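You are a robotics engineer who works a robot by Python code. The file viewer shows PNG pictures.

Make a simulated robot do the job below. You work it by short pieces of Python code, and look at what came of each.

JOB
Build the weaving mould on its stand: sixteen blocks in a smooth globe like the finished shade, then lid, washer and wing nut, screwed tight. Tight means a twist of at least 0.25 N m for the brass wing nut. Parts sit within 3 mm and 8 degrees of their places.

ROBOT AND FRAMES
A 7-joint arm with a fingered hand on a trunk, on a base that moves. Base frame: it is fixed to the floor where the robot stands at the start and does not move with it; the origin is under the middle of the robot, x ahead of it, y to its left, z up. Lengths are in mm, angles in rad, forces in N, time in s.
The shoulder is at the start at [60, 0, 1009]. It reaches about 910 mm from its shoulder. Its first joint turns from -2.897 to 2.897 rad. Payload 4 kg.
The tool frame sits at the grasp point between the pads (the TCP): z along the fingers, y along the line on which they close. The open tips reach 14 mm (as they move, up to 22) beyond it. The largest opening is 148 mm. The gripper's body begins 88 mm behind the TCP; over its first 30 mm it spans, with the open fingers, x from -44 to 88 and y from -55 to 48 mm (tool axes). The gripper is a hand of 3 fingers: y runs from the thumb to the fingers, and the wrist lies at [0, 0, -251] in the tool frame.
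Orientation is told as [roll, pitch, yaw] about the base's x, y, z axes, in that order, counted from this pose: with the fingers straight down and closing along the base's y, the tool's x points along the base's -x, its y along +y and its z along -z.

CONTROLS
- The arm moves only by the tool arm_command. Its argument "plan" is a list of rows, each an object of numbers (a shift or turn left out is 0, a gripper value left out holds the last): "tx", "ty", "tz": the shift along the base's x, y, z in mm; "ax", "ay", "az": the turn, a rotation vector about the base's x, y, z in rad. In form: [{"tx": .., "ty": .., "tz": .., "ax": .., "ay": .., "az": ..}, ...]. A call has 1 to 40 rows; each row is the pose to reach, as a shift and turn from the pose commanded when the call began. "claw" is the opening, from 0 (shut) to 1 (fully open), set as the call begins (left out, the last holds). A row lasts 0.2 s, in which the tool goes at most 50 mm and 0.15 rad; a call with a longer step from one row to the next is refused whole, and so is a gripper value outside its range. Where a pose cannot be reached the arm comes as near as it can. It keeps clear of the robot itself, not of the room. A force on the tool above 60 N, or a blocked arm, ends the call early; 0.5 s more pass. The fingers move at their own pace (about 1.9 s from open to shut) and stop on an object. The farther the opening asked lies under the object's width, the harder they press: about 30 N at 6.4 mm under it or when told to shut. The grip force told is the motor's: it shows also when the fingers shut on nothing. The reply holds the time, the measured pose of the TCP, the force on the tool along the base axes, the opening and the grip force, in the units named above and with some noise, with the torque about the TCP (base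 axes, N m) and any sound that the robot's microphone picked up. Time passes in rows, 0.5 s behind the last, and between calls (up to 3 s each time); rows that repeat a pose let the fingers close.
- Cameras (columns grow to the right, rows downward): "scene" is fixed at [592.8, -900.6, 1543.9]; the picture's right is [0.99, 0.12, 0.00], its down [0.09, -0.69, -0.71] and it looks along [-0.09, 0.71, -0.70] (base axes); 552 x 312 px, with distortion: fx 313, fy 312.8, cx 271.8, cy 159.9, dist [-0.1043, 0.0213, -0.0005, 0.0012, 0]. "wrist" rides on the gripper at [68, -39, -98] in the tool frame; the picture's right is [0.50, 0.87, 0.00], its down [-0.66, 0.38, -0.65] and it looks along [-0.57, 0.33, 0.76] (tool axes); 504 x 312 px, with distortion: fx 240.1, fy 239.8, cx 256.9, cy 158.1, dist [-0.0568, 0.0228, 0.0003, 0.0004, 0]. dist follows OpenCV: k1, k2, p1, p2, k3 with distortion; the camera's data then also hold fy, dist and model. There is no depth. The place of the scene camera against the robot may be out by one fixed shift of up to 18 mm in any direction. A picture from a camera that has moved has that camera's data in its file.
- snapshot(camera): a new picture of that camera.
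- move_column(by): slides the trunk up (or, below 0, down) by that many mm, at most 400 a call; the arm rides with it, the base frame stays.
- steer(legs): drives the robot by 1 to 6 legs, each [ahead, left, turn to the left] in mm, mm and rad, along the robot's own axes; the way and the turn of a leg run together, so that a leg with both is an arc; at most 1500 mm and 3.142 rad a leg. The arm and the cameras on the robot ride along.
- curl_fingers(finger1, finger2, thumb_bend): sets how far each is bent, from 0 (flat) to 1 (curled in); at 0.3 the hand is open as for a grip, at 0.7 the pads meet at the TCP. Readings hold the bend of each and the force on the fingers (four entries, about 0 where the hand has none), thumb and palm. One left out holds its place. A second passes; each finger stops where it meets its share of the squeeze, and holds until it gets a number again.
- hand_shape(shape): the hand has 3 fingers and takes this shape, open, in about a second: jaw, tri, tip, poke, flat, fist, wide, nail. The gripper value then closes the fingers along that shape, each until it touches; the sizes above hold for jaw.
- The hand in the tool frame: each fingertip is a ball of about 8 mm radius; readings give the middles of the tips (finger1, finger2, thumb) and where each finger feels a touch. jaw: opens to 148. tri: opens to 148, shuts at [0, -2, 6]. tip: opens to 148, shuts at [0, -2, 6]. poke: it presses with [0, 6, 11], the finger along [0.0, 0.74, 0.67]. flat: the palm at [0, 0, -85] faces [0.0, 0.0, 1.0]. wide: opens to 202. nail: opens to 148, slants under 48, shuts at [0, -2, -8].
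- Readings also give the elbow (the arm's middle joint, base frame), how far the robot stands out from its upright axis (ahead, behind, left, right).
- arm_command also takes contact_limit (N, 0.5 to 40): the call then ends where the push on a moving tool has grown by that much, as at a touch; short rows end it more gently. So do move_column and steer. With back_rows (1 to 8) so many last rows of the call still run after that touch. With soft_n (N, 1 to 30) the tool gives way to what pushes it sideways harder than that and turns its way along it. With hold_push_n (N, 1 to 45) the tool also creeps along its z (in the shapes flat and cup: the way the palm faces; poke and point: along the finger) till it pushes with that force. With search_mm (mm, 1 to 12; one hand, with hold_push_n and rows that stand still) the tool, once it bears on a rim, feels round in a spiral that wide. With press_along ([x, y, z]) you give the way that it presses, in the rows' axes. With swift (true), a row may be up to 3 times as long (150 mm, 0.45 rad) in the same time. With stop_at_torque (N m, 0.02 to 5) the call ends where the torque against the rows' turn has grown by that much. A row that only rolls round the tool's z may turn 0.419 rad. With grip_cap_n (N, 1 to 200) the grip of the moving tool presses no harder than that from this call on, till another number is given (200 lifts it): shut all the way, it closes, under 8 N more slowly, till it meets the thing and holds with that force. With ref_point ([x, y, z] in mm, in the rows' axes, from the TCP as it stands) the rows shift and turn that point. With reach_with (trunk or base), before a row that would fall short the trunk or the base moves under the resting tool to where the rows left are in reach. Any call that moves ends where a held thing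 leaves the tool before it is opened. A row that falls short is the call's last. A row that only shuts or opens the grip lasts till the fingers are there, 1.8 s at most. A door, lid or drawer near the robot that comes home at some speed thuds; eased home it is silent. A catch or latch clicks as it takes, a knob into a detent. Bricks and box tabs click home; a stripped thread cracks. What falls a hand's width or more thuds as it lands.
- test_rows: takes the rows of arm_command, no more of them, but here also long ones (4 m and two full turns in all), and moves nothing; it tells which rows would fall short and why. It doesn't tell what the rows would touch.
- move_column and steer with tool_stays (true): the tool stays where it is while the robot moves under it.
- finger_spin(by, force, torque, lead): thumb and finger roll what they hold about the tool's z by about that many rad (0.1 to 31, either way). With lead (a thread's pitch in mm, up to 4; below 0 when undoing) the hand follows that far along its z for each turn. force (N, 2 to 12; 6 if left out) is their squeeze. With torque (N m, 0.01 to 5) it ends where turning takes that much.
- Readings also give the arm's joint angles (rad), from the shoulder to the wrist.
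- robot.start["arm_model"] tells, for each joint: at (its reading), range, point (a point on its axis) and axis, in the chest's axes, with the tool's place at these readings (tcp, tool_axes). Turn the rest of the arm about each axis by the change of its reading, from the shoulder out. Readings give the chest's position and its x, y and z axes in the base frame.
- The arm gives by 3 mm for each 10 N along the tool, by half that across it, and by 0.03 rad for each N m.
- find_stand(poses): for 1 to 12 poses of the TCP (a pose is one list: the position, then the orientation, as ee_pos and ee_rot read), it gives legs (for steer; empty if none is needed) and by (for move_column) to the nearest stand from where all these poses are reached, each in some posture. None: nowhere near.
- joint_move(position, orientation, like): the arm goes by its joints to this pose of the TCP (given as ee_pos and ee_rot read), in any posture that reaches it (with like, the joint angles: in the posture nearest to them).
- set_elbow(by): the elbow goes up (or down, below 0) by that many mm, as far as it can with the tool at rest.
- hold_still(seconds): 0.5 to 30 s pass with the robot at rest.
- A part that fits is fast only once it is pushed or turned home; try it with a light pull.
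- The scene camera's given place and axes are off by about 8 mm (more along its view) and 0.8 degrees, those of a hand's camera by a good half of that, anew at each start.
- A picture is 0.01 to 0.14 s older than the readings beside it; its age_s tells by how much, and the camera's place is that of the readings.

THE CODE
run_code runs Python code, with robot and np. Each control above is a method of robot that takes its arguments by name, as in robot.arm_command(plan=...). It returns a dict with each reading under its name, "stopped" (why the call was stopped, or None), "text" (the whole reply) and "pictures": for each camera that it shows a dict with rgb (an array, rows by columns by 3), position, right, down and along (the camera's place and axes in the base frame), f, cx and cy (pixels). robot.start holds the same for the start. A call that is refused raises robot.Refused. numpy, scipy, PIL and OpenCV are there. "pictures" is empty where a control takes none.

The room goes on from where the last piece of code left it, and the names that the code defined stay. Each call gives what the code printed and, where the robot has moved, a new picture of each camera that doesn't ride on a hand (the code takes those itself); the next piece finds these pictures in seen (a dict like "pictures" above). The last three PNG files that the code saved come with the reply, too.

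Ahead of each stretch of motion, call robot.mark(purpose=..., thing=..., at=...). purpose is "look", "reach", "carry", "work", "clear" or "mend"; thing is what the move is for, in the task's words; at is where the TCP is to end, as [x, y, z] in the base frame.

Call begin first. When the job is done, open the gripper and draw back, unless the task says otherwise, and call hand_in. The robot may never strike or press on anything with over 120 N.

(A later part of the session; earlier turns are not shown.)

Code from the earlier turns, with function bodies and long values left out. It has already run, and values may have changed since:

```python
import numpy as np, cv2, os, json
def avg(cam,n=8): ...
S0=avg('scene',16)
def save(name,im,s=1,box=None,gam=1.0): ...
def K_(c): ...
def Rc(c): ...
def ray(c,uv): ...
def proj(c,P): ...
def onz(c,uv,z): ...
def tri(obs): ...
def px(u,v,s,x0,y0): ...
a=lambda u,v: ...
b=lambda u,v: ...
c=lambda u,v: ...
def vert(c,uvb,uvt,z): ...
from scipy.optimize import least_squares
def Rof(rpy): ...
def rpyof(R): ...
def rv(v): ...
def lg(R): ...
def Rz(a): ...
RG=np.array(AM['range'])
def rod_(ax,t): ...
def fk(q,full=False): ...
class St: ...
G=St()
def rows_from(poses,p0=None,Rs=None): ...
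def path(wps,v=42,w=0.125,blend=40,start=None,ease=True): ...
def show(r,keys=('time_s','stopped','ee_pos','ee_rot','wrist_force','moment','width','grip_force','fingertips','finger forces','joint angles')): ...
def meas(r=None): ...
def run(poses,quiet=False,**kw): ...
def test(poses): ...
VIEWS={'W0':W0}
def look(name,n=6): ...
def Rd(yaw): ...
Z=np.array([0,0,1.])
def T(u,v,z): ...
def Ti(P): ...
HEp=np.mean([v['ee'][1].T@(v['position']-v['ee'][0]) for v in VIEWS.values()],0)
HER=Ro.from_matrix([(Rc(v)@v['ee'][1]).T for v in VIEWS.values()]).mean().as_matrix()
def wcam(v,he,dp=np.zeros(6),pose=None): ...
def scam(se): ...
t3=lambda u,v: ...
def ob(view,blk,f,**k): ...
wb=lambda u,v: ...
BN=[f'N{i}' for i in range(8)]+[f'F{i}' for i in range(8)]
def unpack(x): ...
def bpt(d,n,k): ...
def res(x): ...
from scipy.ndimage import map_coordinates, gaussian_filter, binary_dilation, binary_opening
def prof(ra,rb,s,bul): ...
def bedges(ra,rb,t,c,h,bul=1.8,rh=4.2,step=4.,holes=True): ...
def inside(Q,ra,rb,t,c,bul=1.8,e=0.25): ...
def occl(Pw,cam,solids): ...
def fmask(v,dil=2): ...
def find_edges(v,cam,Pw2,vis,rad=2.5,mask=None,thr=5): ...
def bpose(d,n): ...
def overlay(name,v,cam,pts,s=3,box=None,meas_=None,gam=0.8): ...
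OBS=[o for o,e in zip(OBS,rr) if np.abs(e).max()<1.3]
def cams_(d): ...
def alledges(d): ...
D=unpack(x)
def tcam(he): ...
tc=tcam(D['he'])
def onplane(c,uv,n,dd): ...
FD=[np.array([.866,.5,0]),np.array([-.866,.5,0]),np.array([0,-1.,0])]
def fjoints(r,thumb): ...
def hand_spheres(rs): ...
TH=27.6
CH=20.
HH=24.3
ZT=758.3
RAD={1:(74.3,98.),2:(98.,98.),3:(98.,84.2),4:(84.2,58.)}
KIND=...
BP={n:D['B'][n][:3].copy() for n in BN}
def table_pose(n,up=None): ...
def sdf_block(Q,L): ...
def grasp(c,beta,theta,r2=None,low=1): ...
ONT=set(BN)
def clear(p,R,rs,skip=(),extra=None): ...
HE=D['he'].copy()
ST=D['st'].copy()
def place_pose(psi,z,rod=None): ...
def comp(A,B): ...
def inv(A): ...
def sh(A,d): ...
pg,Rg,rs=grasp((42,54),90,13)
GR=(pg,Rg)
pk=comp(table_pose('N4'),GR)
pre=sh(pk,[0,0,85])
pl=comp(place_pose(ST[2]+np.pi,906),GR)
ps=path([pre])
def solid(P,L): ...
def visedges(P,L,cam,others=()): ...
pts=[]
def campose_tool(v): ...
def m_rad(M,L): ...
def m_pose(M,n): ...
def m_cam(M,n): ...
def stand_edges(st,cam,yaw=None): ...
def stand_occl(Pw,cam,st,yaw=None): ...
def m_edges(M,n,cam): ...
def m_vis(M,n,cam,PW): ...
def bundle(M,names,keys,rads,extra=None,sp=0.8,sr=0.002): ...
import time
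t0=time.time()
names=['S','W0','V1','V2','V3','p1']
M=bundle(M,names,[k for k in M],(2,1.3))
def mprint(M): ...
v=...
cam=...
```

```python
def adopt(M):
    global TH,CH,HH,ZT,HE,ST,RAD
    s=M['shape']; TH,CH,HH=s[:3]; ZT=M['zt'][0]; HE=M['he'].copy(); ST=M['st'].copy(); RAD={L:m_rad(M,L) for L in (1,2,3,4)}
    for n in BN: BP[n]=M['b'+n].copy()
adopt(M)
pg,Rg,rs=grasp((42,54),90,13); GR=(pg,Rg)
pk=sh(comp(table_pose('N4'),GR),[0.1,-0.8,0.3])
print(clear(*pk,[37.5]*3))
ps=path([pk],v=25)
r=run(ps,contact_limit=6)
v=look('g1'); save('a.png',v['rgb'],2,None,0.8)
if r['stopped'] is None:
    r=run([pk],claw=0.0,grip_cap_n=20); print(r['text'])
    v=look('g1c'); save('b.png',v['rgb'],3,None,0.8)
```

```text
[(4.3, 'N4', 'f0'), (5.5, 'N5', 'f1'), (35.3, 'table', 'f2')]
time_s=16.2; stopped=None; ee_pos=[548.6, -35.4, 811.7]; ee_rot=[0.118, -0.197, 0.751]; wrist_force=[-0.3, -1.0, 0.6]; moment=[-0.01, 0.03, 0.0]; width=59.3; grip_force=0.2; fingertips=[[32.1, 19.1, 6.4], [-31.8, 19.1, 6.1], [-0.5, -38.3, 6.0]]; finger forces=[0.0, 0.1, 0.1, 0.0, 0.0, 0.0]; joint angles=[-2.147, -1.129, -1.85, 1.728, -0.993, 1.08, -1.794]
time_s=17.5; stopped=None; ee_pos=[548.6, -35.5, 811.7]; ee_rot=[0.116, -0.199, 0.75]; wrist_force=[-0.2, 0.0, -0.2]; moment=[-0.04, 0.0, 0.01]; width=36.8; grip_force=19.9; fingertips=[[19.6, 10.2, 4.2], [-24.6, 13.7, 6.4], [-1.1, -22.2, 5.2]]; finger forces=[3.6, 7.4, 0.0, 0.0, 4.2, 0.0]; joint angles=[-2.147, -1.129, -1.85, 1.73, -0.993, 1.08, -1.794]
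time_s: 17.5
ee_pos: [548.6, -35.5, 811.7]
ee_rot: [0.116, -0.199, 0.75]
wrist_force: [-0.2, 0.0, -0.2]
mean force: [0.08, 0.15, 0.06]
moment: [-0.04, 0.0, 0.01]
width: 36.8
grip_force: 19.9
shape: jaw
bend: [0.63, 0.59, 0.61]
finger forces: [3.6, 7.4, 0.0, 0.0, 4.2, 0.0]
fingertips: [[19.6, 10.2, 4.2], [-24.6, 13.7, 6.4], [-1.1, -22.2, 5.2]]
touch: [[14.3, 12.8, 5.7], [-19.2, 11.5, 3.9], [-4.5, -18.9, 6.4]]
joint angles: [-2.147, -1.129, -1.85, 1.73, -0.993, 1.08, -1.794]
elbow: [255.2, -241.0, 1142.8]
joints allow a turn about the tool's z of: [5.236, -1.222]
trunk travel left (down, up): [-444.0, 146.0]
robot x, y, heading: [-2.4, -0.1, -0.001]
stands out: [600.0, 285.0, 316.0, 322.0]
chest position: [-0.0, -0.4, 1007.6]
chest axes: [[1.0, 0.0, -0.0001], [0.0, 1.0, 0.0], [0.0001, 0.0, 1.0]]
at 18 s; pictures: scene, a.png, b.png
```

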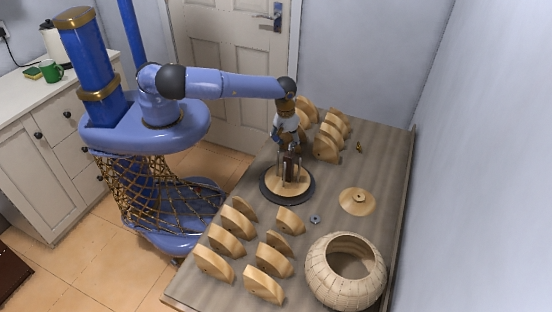

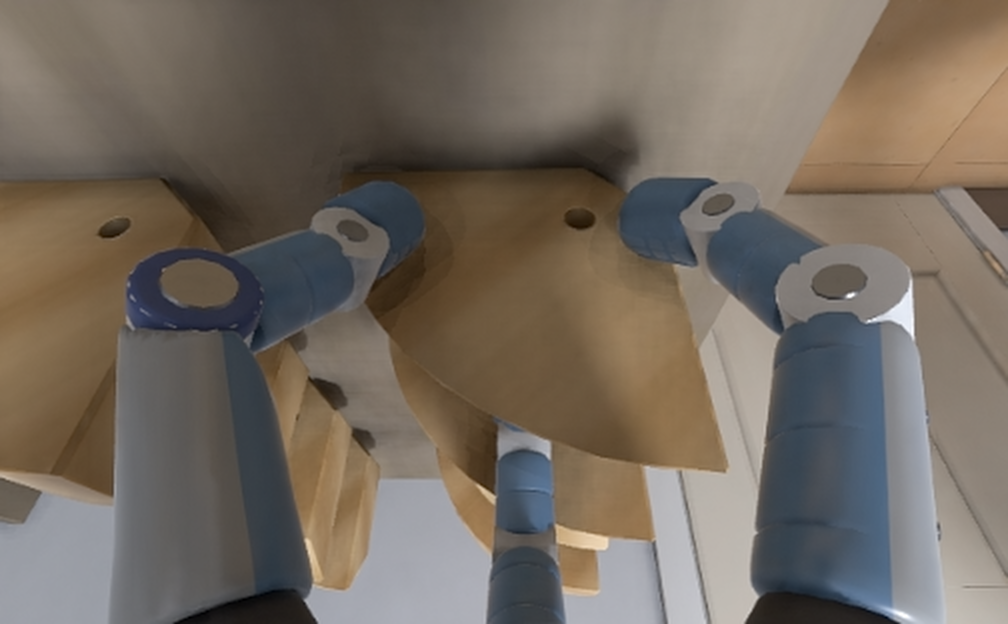

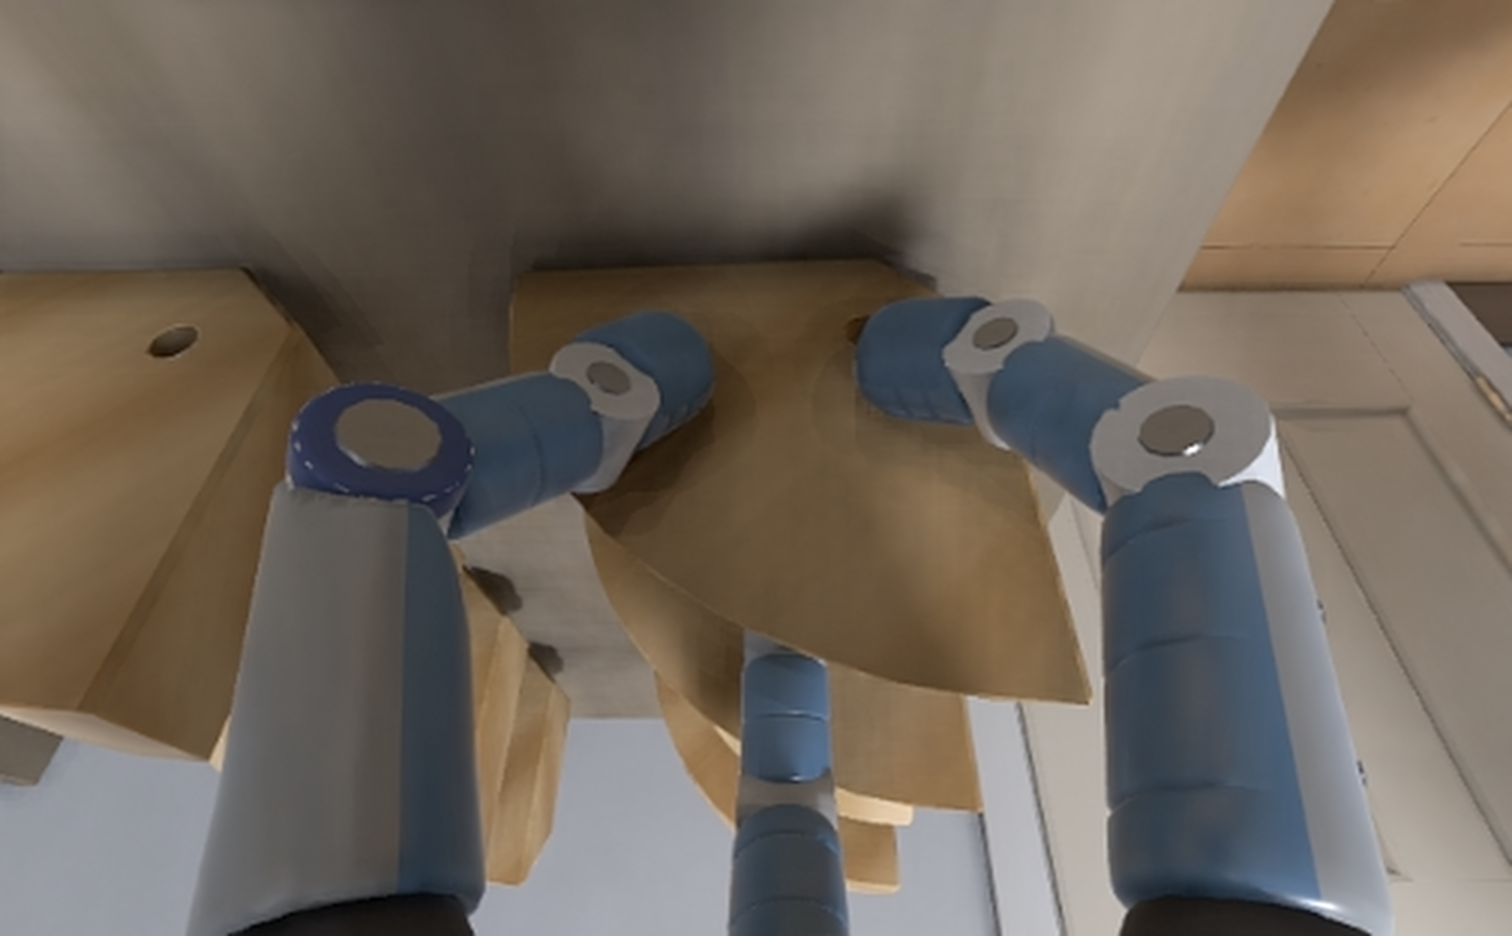

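```python
def tool_cam(v): return wcam(v,HE,pose=(np.zeros(3),np.eye(3)))
def tool_true(v):
    a_=v['ee']; b_=campose_tool(v); return (a_[0]+b_[0])/2,rv(lg(a_[1]@b_[1].T)/2)@b_[1]
def fitblock(v,P0,L,cam=None,rads=(5,3,1.5,1.2),sp=3,sr=0.05,others=(),thr=4,piv=(40,40,14)):
    cam=tool_cam(v) if cam is None else cam
    if 'mask' not in v: v['mask']=fmask(v)
    piv=np.array(piv,float); x=np.zeros(6)
    def P_(x): R=P0[1]@rv(x[3:]); return P0[0]+P0[1]@(piv+x[:3])-R@piv,R
    E_,K=bedges(*RAD[L],TH,CH,HH,bul=0.5 if L!=2 else 1.,step=2.5)
    for rad in rads:
        P=P_(x); W=E_@P[1].T+P[0]; vis=~occl(W[:,0],cam,[solid(P,L)]+list(others)); e=find_edges(v,cam,W,vis,rad,v['mask'],thr)
        def f(x):
            P=P_(x); r=((proj(cam,E_[e[0],0]@P[1].T+P[0])-e[1])*e[2]).sum(1)*np.sqrt(e[3])/(0.2*rad)
            return np.r_[np.sign(r)*np.sqrt(np.log1p(r*r))*0.6,x[:3]/sp,x[3:]/sr]
        s_=least_squares(f,x,x_scale=[1,1,1,.01,.01,.01]); x=s_.x
    P=P_(x); r=((proj(cam,E_[e[0],0]@P[1].T+P[0])-e[1])*e[2]).sum(1); sd=np.sqrt(np.diag(np.linalg.inv(s_.jac.T@s_.jac)))
    info=dict(n=len(r),of=int(vis.sum()),med=round(float(np.median(np.abs(r))),2),d=x[:3].round(2),rot=np.degrees(x[3:]).round(2),sd=np.r_[sd[:3],np.degrees(sd[3:])].round(2))
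    return P,info,(E_[vis,0]@P[1].T+P[0],e[1])
B0=inv(GR)
B1,info,_=fitblock(VIEWS['g1'],B0,1); print(info)
B2,info,ov=fitblock(VIEWS['g1c'],B1,1); print(info)
overlay('a.png',VIEWS['g1c'],tool_cam(VIEWS['g1c']),ov[0],5,(150,70,400,260),ov[1])
Bi=inv(B2); print('tips in block',np.array(G.r['fingertips'])@Bi[1].T+Bi[0],'touch',np.array(G.r['touch'])@Bi[1].T+Bi[0])
print('block in world vs table',comp(inv(table_pose('N4')),comp(tool_true(VIEWS['g1']),B1))[0])
up=sh((G.p,G.R),[0,0,115])
psi=ST[2]+np.pi; hov=comp(place_pose(psi,908),inv(B2)); back=hov[1][:,2]*[1,1,0]; back/=np.linalg.norm(back)
pre=sh(hov,-75*back)
mid=((up[0]+pre[0])/2+[-40,0,25],rv(lg(pre[1]@up[1].T)*0.5)@up[1])
ps=path([up,mid,pre,hov]); print(len(ps),test(ps))
```

```text
{'n': 82, 'of': 119, 'med': 0.23, 'd': array([-0.43,  0.68, -0.96]), 'rot': array([-0.46, -0.33,  0.81]), 'sd': array([0.13, 0.32, 0.49, 0.65, 0.31, 0.48])}
{'n': 78, 'of': 119, 'med': 0.18, 'd': array([ 0.11, -0.08, -1.64]), 'rot': array([0.74, 0.86, 0.71]), 'sd': array([0.14, 0.32, 0.5 , 0.59, 0.28, 0.43])}
tips in block [[23.64 46.26 35.72]
 [43.25 52.42 -3.62]
 [62.03 44.64 34.18]] touch [[24.09 46.08 29.65]
 [42.43 53.61  2.56]
 [60.91 44.52 29.43]]
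block in world vs table [-0.57  0.   -0.7 ]
27 every row is in reach
fingertips at the last pose, as now bent (base frame): [[512.0, -208.0, 944.0], [496.0, -195.0, 905.0], [494.0, -175.0, 943.0]]
at 18 s; pictures: scene, a.png
```

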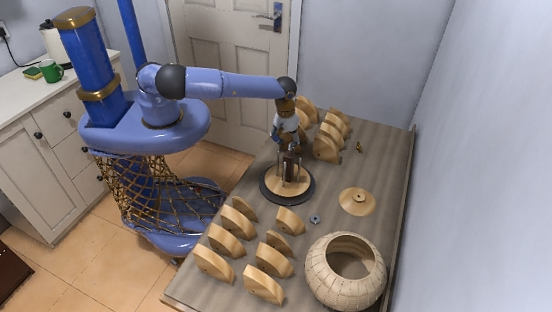

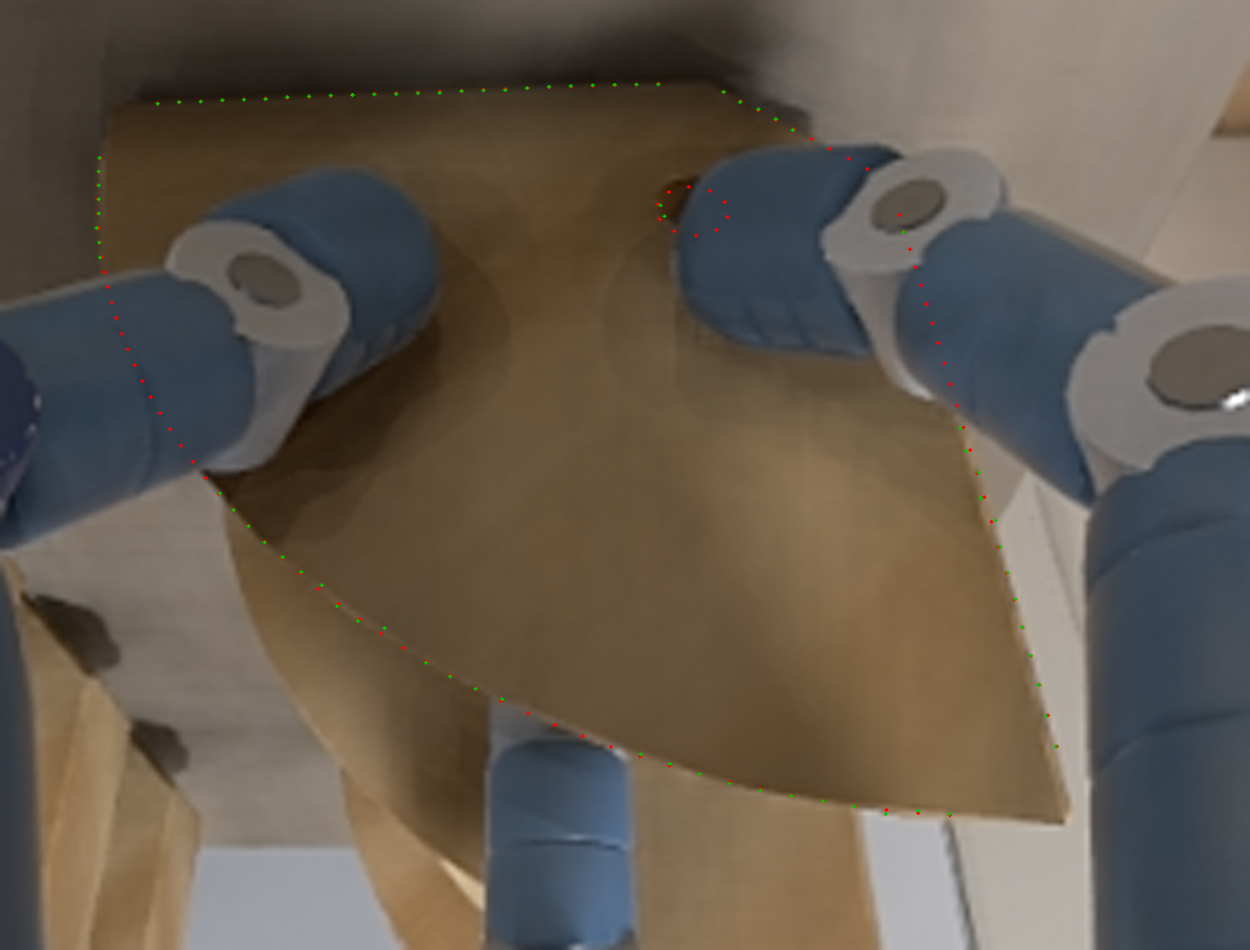

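```python
PLACED={}   # (rod index, layer) -> name ; rod index i sits at ST[2]+i*90deg
def placed_pose(i,L): return place_pose(ST[2]+i*np.pi/2,ST[8]+(L-1)*TH)
def sdf_stand(W):
    Q=(W-np.r_[ST[:2],0])@Rz(ST[2]); x,y,z=Q.T; ax,ay=np.abs(x),np.abs(y); r=np.hypot(x,y)
    cyl=lambda d,h:np.where((d<0)&(h<0),np.maximum(d,h),np.hypot(np.maximum(d,0),np.maximum(h,0)))
    return dict(post=cyl(np.maximum(ax,ay)-ST[5],z-ST[6]),rod=cyl(np.hypot(np.maximum(ax,ay)-ST[3],np.minimum(ax,ay))-4,z-ST[4]),stud=cyl(r-4,z-ST[7]),plate=cyl(r-76,z-ST[8]),foot=cyl(r-96,z-ZT-7))
OTH={'shade':(onz(scam(M['se']),[px(480,700,8,290,170)],890)[0][:2],108,895),'lid':(np.array([792,-252.]),62,790)}
print(Ti(np.r_[OTH['shade'][0],0]))
def dists(W,rad,skip=()):
    out={}
    for n in ONT:
        if n in skip: continue
        o,Rb=table_pose(n); out[n]=sdf_block((W-o)@Rb,KIND[n][0])-rad
    for (i,L) in PLACED:
        o,Rb=placed_pose(i,L); out[f'P{i}L{L}']=sdf_block((W-o)@Rb,L)-rad
    for k,d in sdf_stand(W).items(): out[k]=d-rad
    for k,(c_,r_,h) in OTH.items():
        d=np.hypot(*(W[:,:2]-c_).T)-r_; out[k]=np.hypot(np.maximum(d,0),np.maximum(W[:,2]-h,0))-rad
    out['table']=W[:,2]-ZT-rad
    return out
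def sweep(poses,rs,held=None,skip=(),top=4,start=None):
    S,nm=hand_spheres(rs); S=S.copy(); S[np.char.startswith(nm,'f'),3]-=1.2; best={}
    if held is not None:
        E_,K=bedges(*RAD[held[1]],TH,CH,HH,holes=False,step=6); Bp=E_[:,0]@held[0][1].T+held[0][0]
        S=np.r_[S,np.c_[Bp,np.zeros(len(Bp))]]; nm=np.r_[nm,['held']*len(Bp)]
    prev=start or poses[0]
    for j,(p1,R1) in enumerate(poses):
        for f in (1/3,2/3,1):
            p=prev[0]+(p1-prev[0])*f; R=rv(lg(R1@prev[1].T)*f)@prev[1]
            for k,d in dists(S[:,:3]@R.T+p,S[:,3],skip).items():
                i=d.argmin()
                if k not in best or d[i]<best[k][0]: best[k]=(round(float(d[i]),1),k,str(nm[i]),j)
        prev=(p1,R1)
    return sorted(best.values())[:top]
ONT.discard('N4')
ps=path([up,mid,pre]); print(sweep(ps[1:],[22,28,22],(B2,1),top=6))
robot.mark(purpose='carry',thing='bottom-layer block',at=comp(place_pose(psi,806),inv(B2))[0].tolist())
r=run(ps,grip_cap_n=30,claw=0.0); print(r.get('touch'),r['elbow'])
v=look('c1'); v['cmd']=(G.p.copy(),G.R.copy())
B3,info,ov=fitblock(v,B2,1); print(info)
cam=wcam(v,HE,pose=tool_true(v)); PW,K=stand_edges(ST,cam); Tt=tool_true(v)
overlay('a.png',v,cam,np.r_[PW[:,0],ov[0]@Tt[1].T+Tt[0]],3)
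```

```text
[ 260.63 -268.7     0.  ]
[(35.6, 'N5', 'f1', 0), (41.4, 'rod', 'held', 19), (41.9, 'F4', 'held', 0), (57.1, 'post', 'held', 23), (58.3, 'stud', 'cam', 0), (62.4, 'table', 'held', 0)]
time_s=23.0; stopped=None; ee_pos=[430.1, -229.9, 931.9]; ee_rot=[-1.15, 0.995, 2.407]; wrist_force=[-0.4, 0.0, -1.2]; moment=[-0.03, -0.01, 0.03]; width=28.0; grip_force=30.2; fingertips=[[1.5, 5.7, -2.9], [-36.4, -2.9, 4.1], [0.1, -4.6, -3.8]]; finger forces=[0.1, 31.9, 0.0, 0.1, 32.0, 0.0]; joint angles=[-0.997, -1.241, -1.836, 2.162, -2.763, -0.536, -3.011]
[None, [-32.9, -2.9, 2.9], [-3.1, -1.8, -0.9]] [-85.9, -290.8, 1109.4]
{'n': 27, 'of': 119, 'med': 0.27, 'd': array([ 0.36, -1.08,  0.13]), 'rot': array([-2.22, -0.22, -0.54]), 'sd': array([0.42, 0.68, 0.99, 1.53, 0.45, 0.96])}
at 23 s; pictures: scene, a.png
```

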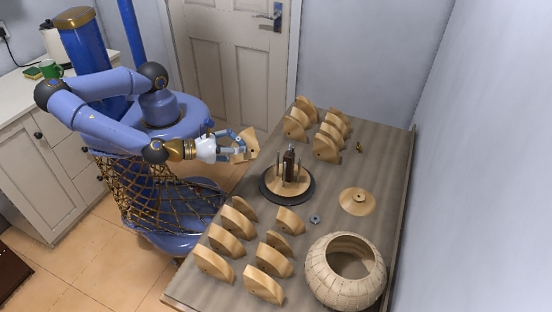

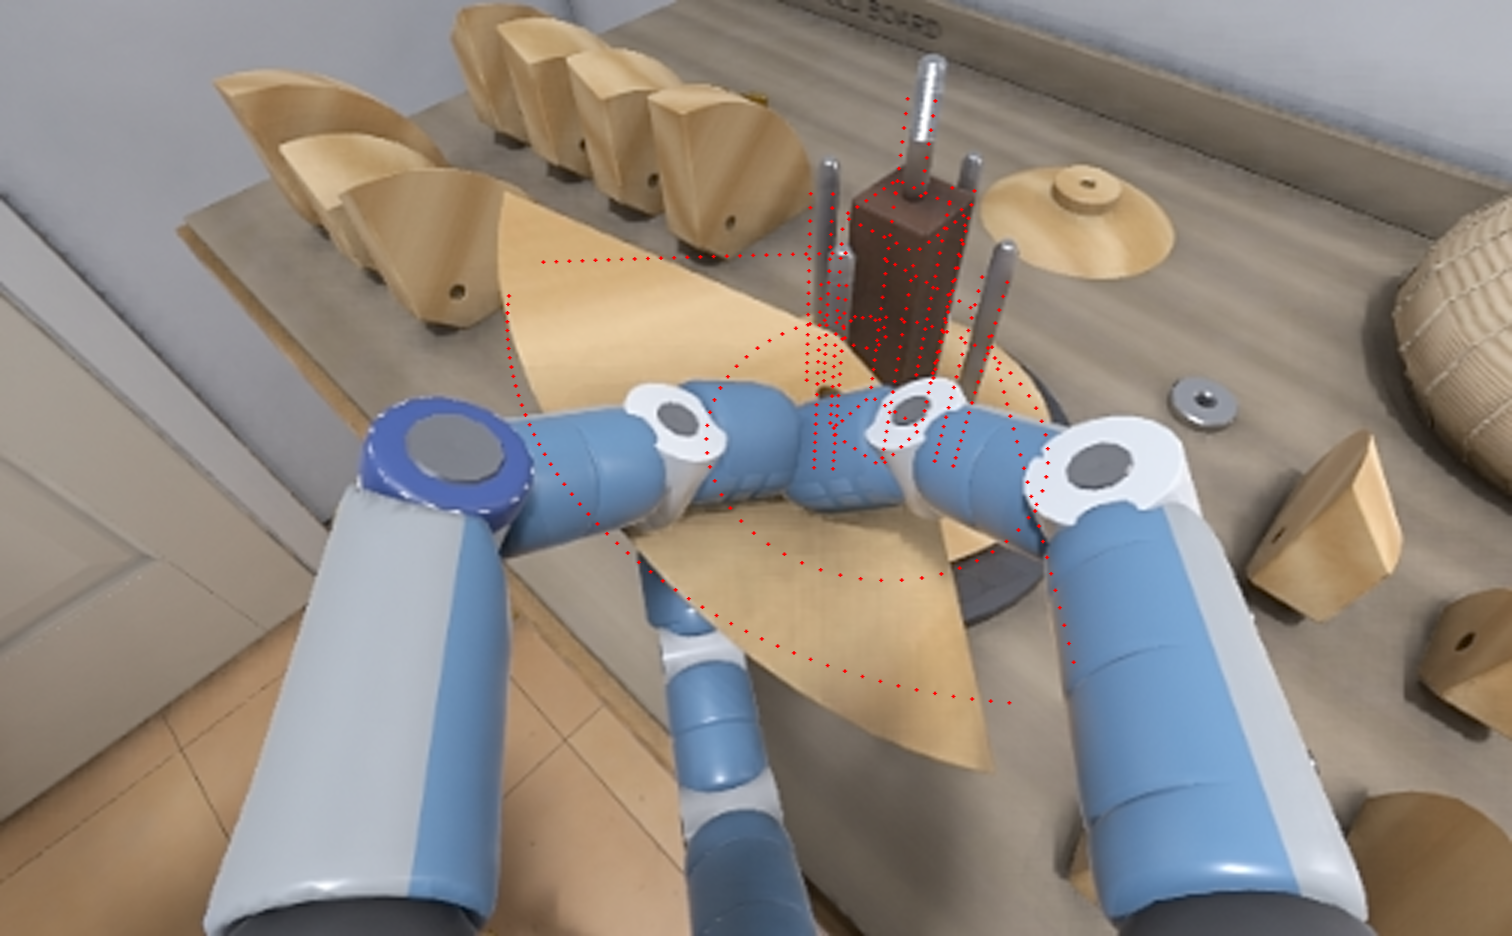

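```python
print(G.r['text'])
r=robot.hold_still(seconds=0.5); G.r=r; show(r); print(r.get('touch'),r['bend'],G.p,rpyof(G.R))
v=look('c1b'); v['cmd']=(G.p.copy(),G.R.copy())
for n in ('c1','c1b'):
    w_=VIEWS[n]; a_=w_['ee']; b_=campose_tool(w_); print(n,w_['age_s'],a_[0]-b_[0],1000*lg(a_[1]@b_[1].T))
v['on']=sorted(ONT); v['stand']=True; M['vc1b']=np.zeros(6)
cam=m_cam(M,'c1b'); PW,K=m_edges(M,'c1b',cam); overlay('a.png',v,cam,PW[m_vis(M,'c1b',cam,PW),0],3)
S1=avg('scene',8); save('b.png',S1['rgb'],10,(170,110,310,190),0.8)
```

```text
time_s: 23.0
ee_pos: [430.1, -229.9, 931.9]
ee_rot: [-1.15, 0.995, 2.407]
wrist_force: [-0.4, 0.0, -1.2]
moment: [-0.03, -0.01, 0.03]
width: 28.0
grip_force: 30.2
shape: jaw
bend: [0.74, 0.58, 0.86]
finger forces: [0.1, 31.9, 0.0, 0.1, 32.0, 0.0]
fingertips: [[1.5, 5.7, -2.9], [-36.4, -2.9, 4.1], [0.1, -4.6, -3.8]]
touch: [-, [-32.9, -2.9, 2.9], [-3.1, -1.8, -0.9]]
joint angles: [-0.997, -1.241, -1.836, 2.162, -2.763, -0.536, -3.011]
elbow: [-85.9, -290.8, 1109.4]
joints allow a turn about the tool's z of: [6.283, 0.0]
trunk travel left (down, up): [-444.0, 146.0]
robot x, y, heading: [-2.4, -0.1, -0.001]
stands out: [444.0, 285.0, 316.0, 400.0]
chest position: [-0.7, 1.6, 1009.0]
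chest axes: [[1.0, 0.0, 0.0001], [0.0, 1.0, -0.0001], [-0.0001, 0.0001, 1.0]]
time_s=23.5; stopped=None; ee_pos=[430.3, -230.1, 931.9]; ee_rot=[-1.151, 0.993, 2.406]; wrist_force=[0.4, 0.3, -0.6]; moment=[0.02, -0.01, 0.01]; width=28.0; grip_force=30.1; fingertips=[[1.5, 5.7, -2.9], [-36.4, -2.9, 4.1], [0.1, -4.6, -3.8]]; finger forces=[0.1, 31.9, 0.1, 0.0, 32.1, 0.0]; joint angles=[-0.997, -1.239, -1.836, 2.164, -2.761, -0.534, -3.011]
[None, [-33.0, -3.2, 4.0], [-3.1, -2.0, 0.0]] [0.74, 0.58, 0.86] [ 430.08 -229.99  933.24] [-1.15  1.    2.41]
c1 0.023 [ 1.22 -0.27 -1.35] [0.27 2.15 0.93]
c1b 0.035 [ 1.23 -0.25 -1.43] [1.15 2.55 2.35]
at 24 s; pictures: scene, a.png, b.png
```

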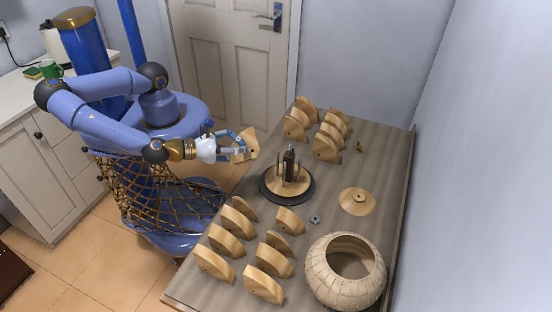

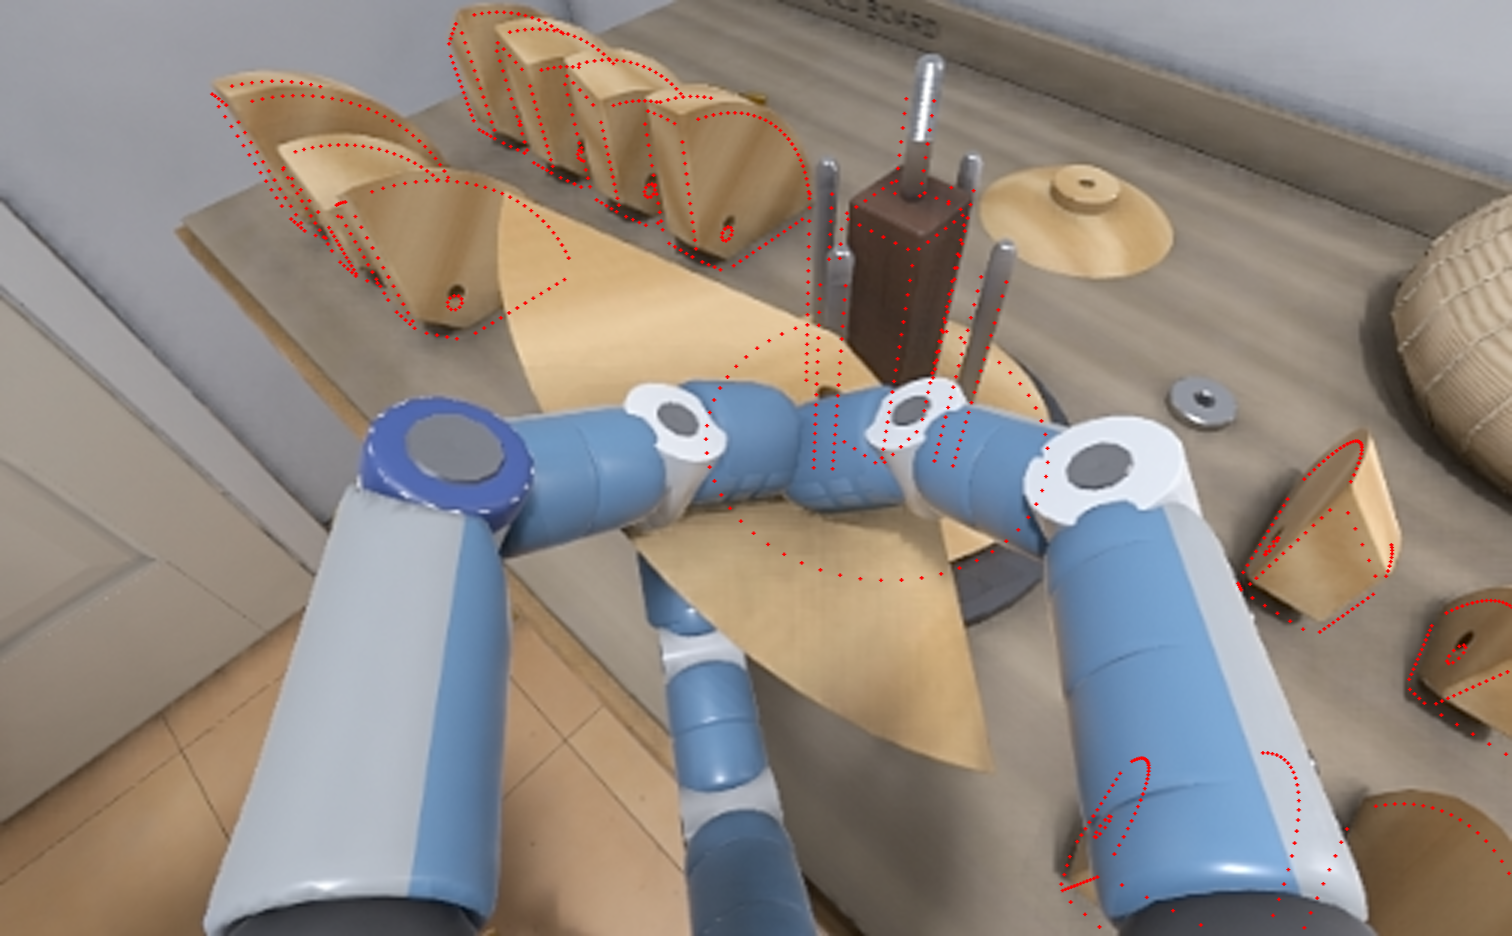

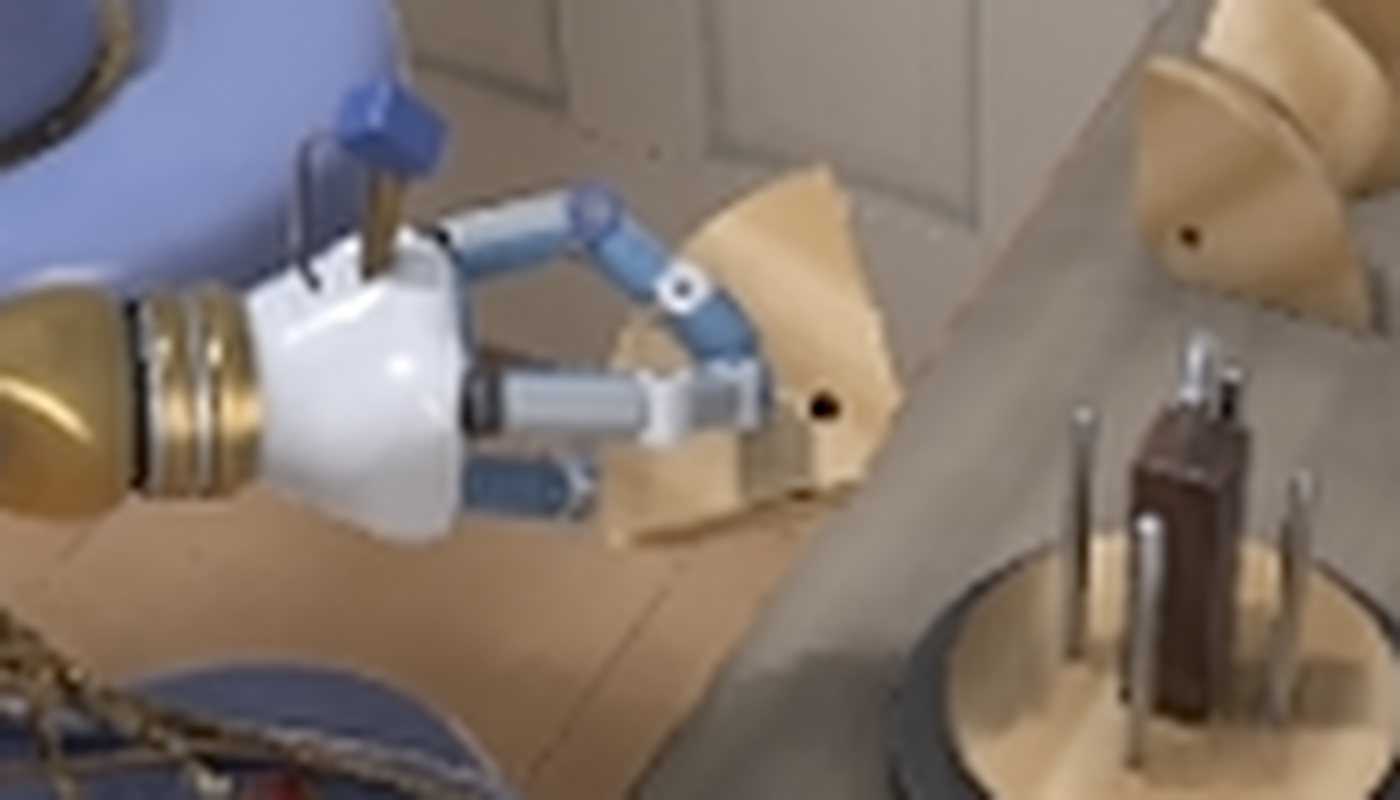

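```python
v=VIEWS['c1b']; v['mask']=fmask(v)
poly=np.array([t3(*q) for q in [(495,185),(850,335),(960,500),(1000,780),(630,560),(495,330)]],np.int32); mk=np.zeros(v['mask'].shape,np.uint8); cv2.fillPoly(mk,[poly],1)
v['fmask']=v['mask'].copy(); v['mask']=(v['mask']|binary_dilation(mk>0,iterations=2)); v['mask'][:135,260:345]=False
M['vc1b']=np.zeros(6)
pts_=[('stud',(931,60)),('r2t',(842,253)),('r1t',(828,162)),('r0t',(971,158)),('r3t',(1004,244))]
for k,q in pts_: OBS.append(('c1b','st',k,t3(*q)))
def f(x):
    N=dict(M); N['vc1b']=x; cam=m_cam(N,'c1b')
    r=[proj(cam,bpt({'st':M['st'][:9]},'st',k))[0]-t3(*q) for k,q in pts_]
    for n,q in (('N5',(457,291)),('F4',(728,221)),('N2',(1466,640))):
        o,R=m_pose(M,n); z=0 if (R[:,2]@(cam['position']-o))<0 else TH; r.append(proj(cam,o+R@[HH,HH,z])[0]-t3(*q))
    return np.r_[np.concatenate(r)/0.5,x[:3]/3,x[3:]/0.01]
s_=least_squares(f,np.zeros(6),x_scale='jac'); M['vc1b']=s_.x; print(s_.x[:3],s_.x[3:]*1000,s_.fun)
for n in ('g1',):
    VIEWS[n]['on']=list(BN); VIEWS[n]['stand']=False; M['v'+n]=np.zeros(6)
M=bundle(M,['g1'],['vg1'],(3,2),sp=2,sr=0.005)
names=['S','W0','V1','V2','V3','p1','c1b','g1']
M=bundle(M,names,[k for k in M],(1.5,1.3)); mprint(M)
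cam=m_cam(M,'c1b'); PW,K=m_edges(M,'c1b',cam); overlay('a.png',v,cam,PW[m_vis(M,'c1b',cam,PW),0],3)
```

```text
[-39.55  34.49  31.97] [  90.92  118.79 -273.26] [ -5.62   1.3   27.89 -10.78   3.65  -1.55 -12.57 -24.76   7.05 -33.99  22.81  47.69 -11.22   3.78 -30.94  34.61 -13.18  11.5   10.66   9.09  11.88 -27.33]
he [ 1.06 -2.03 -3.25] [-0.13 -1.55 12.36]
se [ -0.17 -13.17   6.98] [  9.49 -10.96  -0.68]
zt [762.91]
shape [27.98 19.92 24.27 74.46 98.08 98.01 84.03 58.14  4.32  0.  ]
st [ 564.6  -208.6    -0.28   35.91  897.44   14.53  898.43  941.76  787.98   75.93    3.93    3.95]
bN0 [ -98.36 -376.48] -16.4; bN1 [ -98.31 -308.45] -16.2; bN2 [ -97.88 -240.47] -16.4; bN3 [ -97.85 -172.79] -16.2; bN4 [-97.49 167.32] -15.9; bN5 [-96.91 235.63] -16.4; bN6 [-96.75 303.58] -16.0; bN7 [-97.   371.86] -15.9; bF0 [  41.68 -376.93] -16.3; bF1 [  41.76 -308.74] -16.5; bF2 [  41.6  -240.82] -16.2; bF3 [  41.88 -173.08] -16.0; bF4 [ 42.41 166.31] -15.6; bF5 [ 42.86 234.92] -16.0; bF6 [ 43.05 302.92] -15.6; bF7 [ 44.12 371.4 ] -15.7; vW0 [ 0.1  -0.35  1.33] [ 0.28 -0.25 -0.25]
vV1 [ 0.44  0.35 -0.44] [-0.3   1.41  0.89]
vV2 [-0.69  0.37  0.1 ] [-0.65 -0.25 -0.72]
vV3 [ 0.45 -0.34 -0.04] [-0.39  0.72 -1.25]
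vp1 [-0.81 -0.09 -0.18] [ 0.13  0.73 -0.02]
vc1b [ 0.02  0.43 -0.48] [-0.95  2.08 -0.98]
vg1 [ 0.48 -0.29 -0.33] [-0.96  0.17  0.5 ]
at 24 s; pictures: a.png
```

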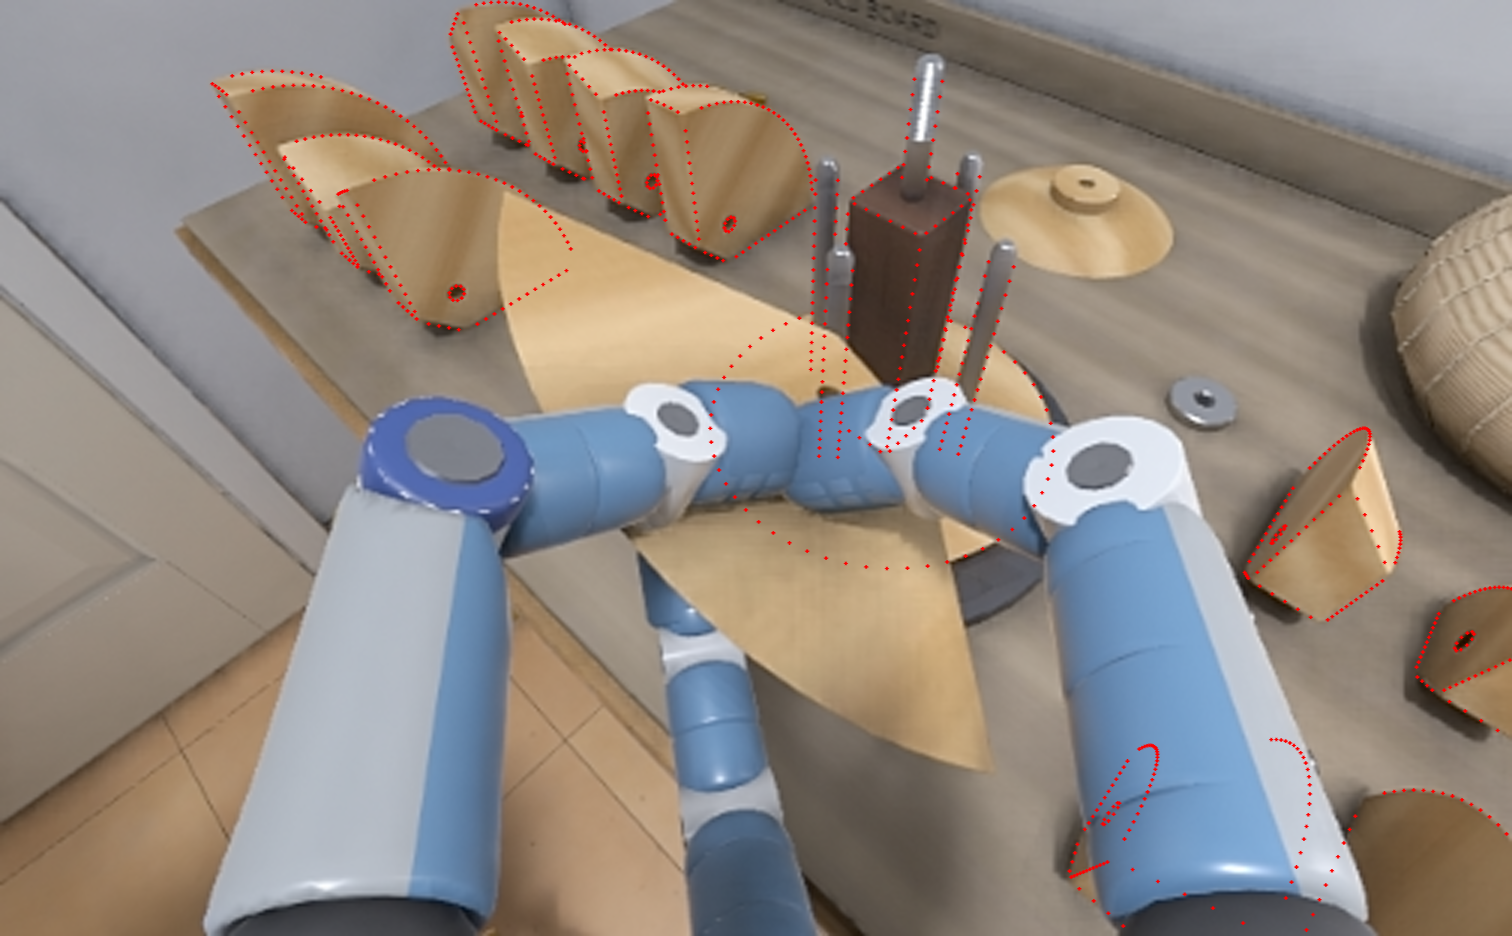

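```python
adopt(M); v['mask']=v['fmask']
cam=tool_cam(v); pts_=[((98,0,28),(503,188)),((0,98,28),(990,770)),((CH,0,28),(838,335)),((HH,HH,28),(828,400))]
tch=[np.array(q) for q in G.r['touch'][1:]]
def f(x):
    R=B2[1]@rv(x[3:]); o=B2[0]+x[:3]
    return np.r_[np.concatenate([proj(cam,o+R@np.array(P))[0]-t3(*q) for P,q in pts_]),(R.T@(tch[0]-o))[2]-0.5,(R.T@(tch[1]-o))[2]-27.5]
s_=least_squares(f,np.zeros(6),x_scale='jac'); B3=(B2[0]+s_.x[:3],B2[1]@rv(s_.x[3:])); print(s_.fun,np.degrees(s_.x[3:]))
B3,info,ov=fitblock(v,B3,1); print(info); Bi=inv(B3); print('touch',np.array(tch)@Bi[1].T+Bi[0],'tips',np.array(G.r['fingertips'])@Bi[1].T+Bi[0],'toolz in block',Bi[1][:,2])
overlay('a.png',v,cam,ov[0],5,(150,50,400,270),ov[1])
def chest():
    r=G.r; return np.array(r['chest position'],float),np.array(r['chest axes'],float).T
def ik(P,q0,ch=None,wq=0.02,qref=None,it=60):
    cp,cR=chest() if ch is None else ch; p=cR.T@(P[0]-cp); R=cR.T@P[1]; q=np.array(q0,float).copy()
    for k in range(it):
        pf,Rf,ps_,ax=fk(q,True); e=np.r_[(p-pf)/300,lg(R@Rf.T)]
        J=np.r_[np.cross(ax,pf-ps_).T/300,ax.T]; free=np.ones(7,bool)
        for _ in range(3):
            Jf=J*free; dq=Jf.T@np.linalg.solve(Jf@Jf.T+1e-4*np.eye(6),e)
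            if qref is not None and k<it-15: dq=dq+(np.eye(7)-np.linalg.pinv(Jf)@Jf)@((qref-q)*0.3*free)
            hit=((q+dq>RG[:,1])|(q+dq<RG[:,0]))&free&((q>=RG[:,1]-1e-6)|(q<=RG[:,0]+1e-6))
            if not hit.any(): break
            free&=~hit
        q=np.clip(q+dq*min(1,0.3/(np.abs(dq).max()+1e-9)),RG[:,0],RG[:,1])
        if qref is None and np.abs(e).max()<1e-4: break
    return q,float(np.abs(e).max())
def sols(P,n=40,ch=None,seed=0):
    rg=np.random.default_rng(seed); out=[]
    for i in range(n):
        q,e=ik(P,RG[:,0]+(RG[:,1]-RG[:,0])*rg.random(7),ch)
        if e<1e-3: out.append(q)
    return out
psi=ST[2]+np.pi; hov=comp(place_pose(psi,912),inv(B3)); print(hov[0],np.degrees(lg(hov[1]@G.R.T)),hov[1][:,2])
qn=np.array(G.r['joint angles']); cp,cR=chest()
print(ik(hov,qn))
for q in sorted(sols(hov,80),key=lambda q:np.abs(q-qn).sum())[:12]: print(q,cp+fk(q,True)[2][3])
back=hov[1][:,2]*[1,1,0]; back/=np.linalg.norm(back); pre=sh(hov,-75*back)
print(test(path([pre,hov])))
```

```text
[ 0.19  0.19 -0.12  0.08 -0.56 -0.23  0.36  0.01 -1.75  1.42] [  3.23 -30.76  -0.82]
{'n': 80, 'of': 119, 'med': 0.11, 'd': array([-1.85, -0.19, -0.69]), 'rot': array([-0.84, -1.21,  1.87]), 'sd': array([0.19, 0.18, 0.19, 0.32, 0.3 , 0.56])}
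touch [[43.57 47.33 -0.53]
 [43.24 47.14 29.65]] tips [[36.07 50.38 34.84]
 [43.23 47.76 -3.9 ]
 [46.38 50.05 33.28]] toolz in block [-0.14 -0.98 -0.14]
[ 501.97 -194.8   944.78] [-27.09 -17.16  -0.67] [ 0.93  0.35 -0.14]
(array([-1.16, -1.13, -1.62,  2.26, -2.86, -0.1 , -3.  ]), 0.21440716315765668)
[-1.18 -1.29 -1.83  2.23 -2.06 -0.27  2.07] [ -33.02 -312.76 1094.86]
[-1.21 -1.18 -1.89  2.23 -1.88 -0.38  1.93] [ -19.79 -306.2  1126.21]
[-1.18 -1.27 -1.83  2.23  1.11  0.28 -1.09] [ -31.53 -312.07 1098.88]
[-1.18 -1.27 -1.84  2.23  1.12  0.29 -1.1 ] [ -31.11 -311.88 1099.99]
[-1.14 -1.46 -1.72  2.23  0.29  0.14 -0.35] [ -47.98 -318.15 1039.67]
[-1.14 -1.46 -1.72  2.23  0.29  0.14 -0.35] [ -48.   -318.16 1039.56]
[-1.14 -1.47 -1.72  2.23  0.27  0.14 -0.34] [ -48.12 -318.18 1038.94]
[-1.21 -1.18 -1.9   2.23  1.27  0.38 -1.21] [ -19.06 -305.81 1127.7 ]
[-1.4  -0.86 -2.19  2.23 -1.61 -0.75  1.81] [  43.82 -268.11 1213.44]
[-1.49 -0.78 -2.31  2.23 -1.56 -0.85  1.81] [  66.51 -253.24 1232.13]
[-1.35 -0.92 -2.12  2.23  1.5   0.67 -1.32] [  28.99 -277.55 1198.53]
[-1.7  -0.66 -2.56  2.23 -1.48 -1.03  1.82] [ 108.08 -224.96 1256.16]
would fall short: row 2, 3, 4, 5, 6, 7, 8 (row 2: joint 5, 7 at its end (1 is at the shoulder); short by 1.0 mm and 0.087 rad; another posture of the arm reaches the last pose; with reach_with the robot looks for a place from which the rows are in reach)
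fingertips at the last pose, as now bent (base frame): [[501.0, -201.0, 946.0], [500.0, -193.0, 907.0], [496.0, -192.0, 945.0]]
at 24 s; pictures: scene, a.png
```

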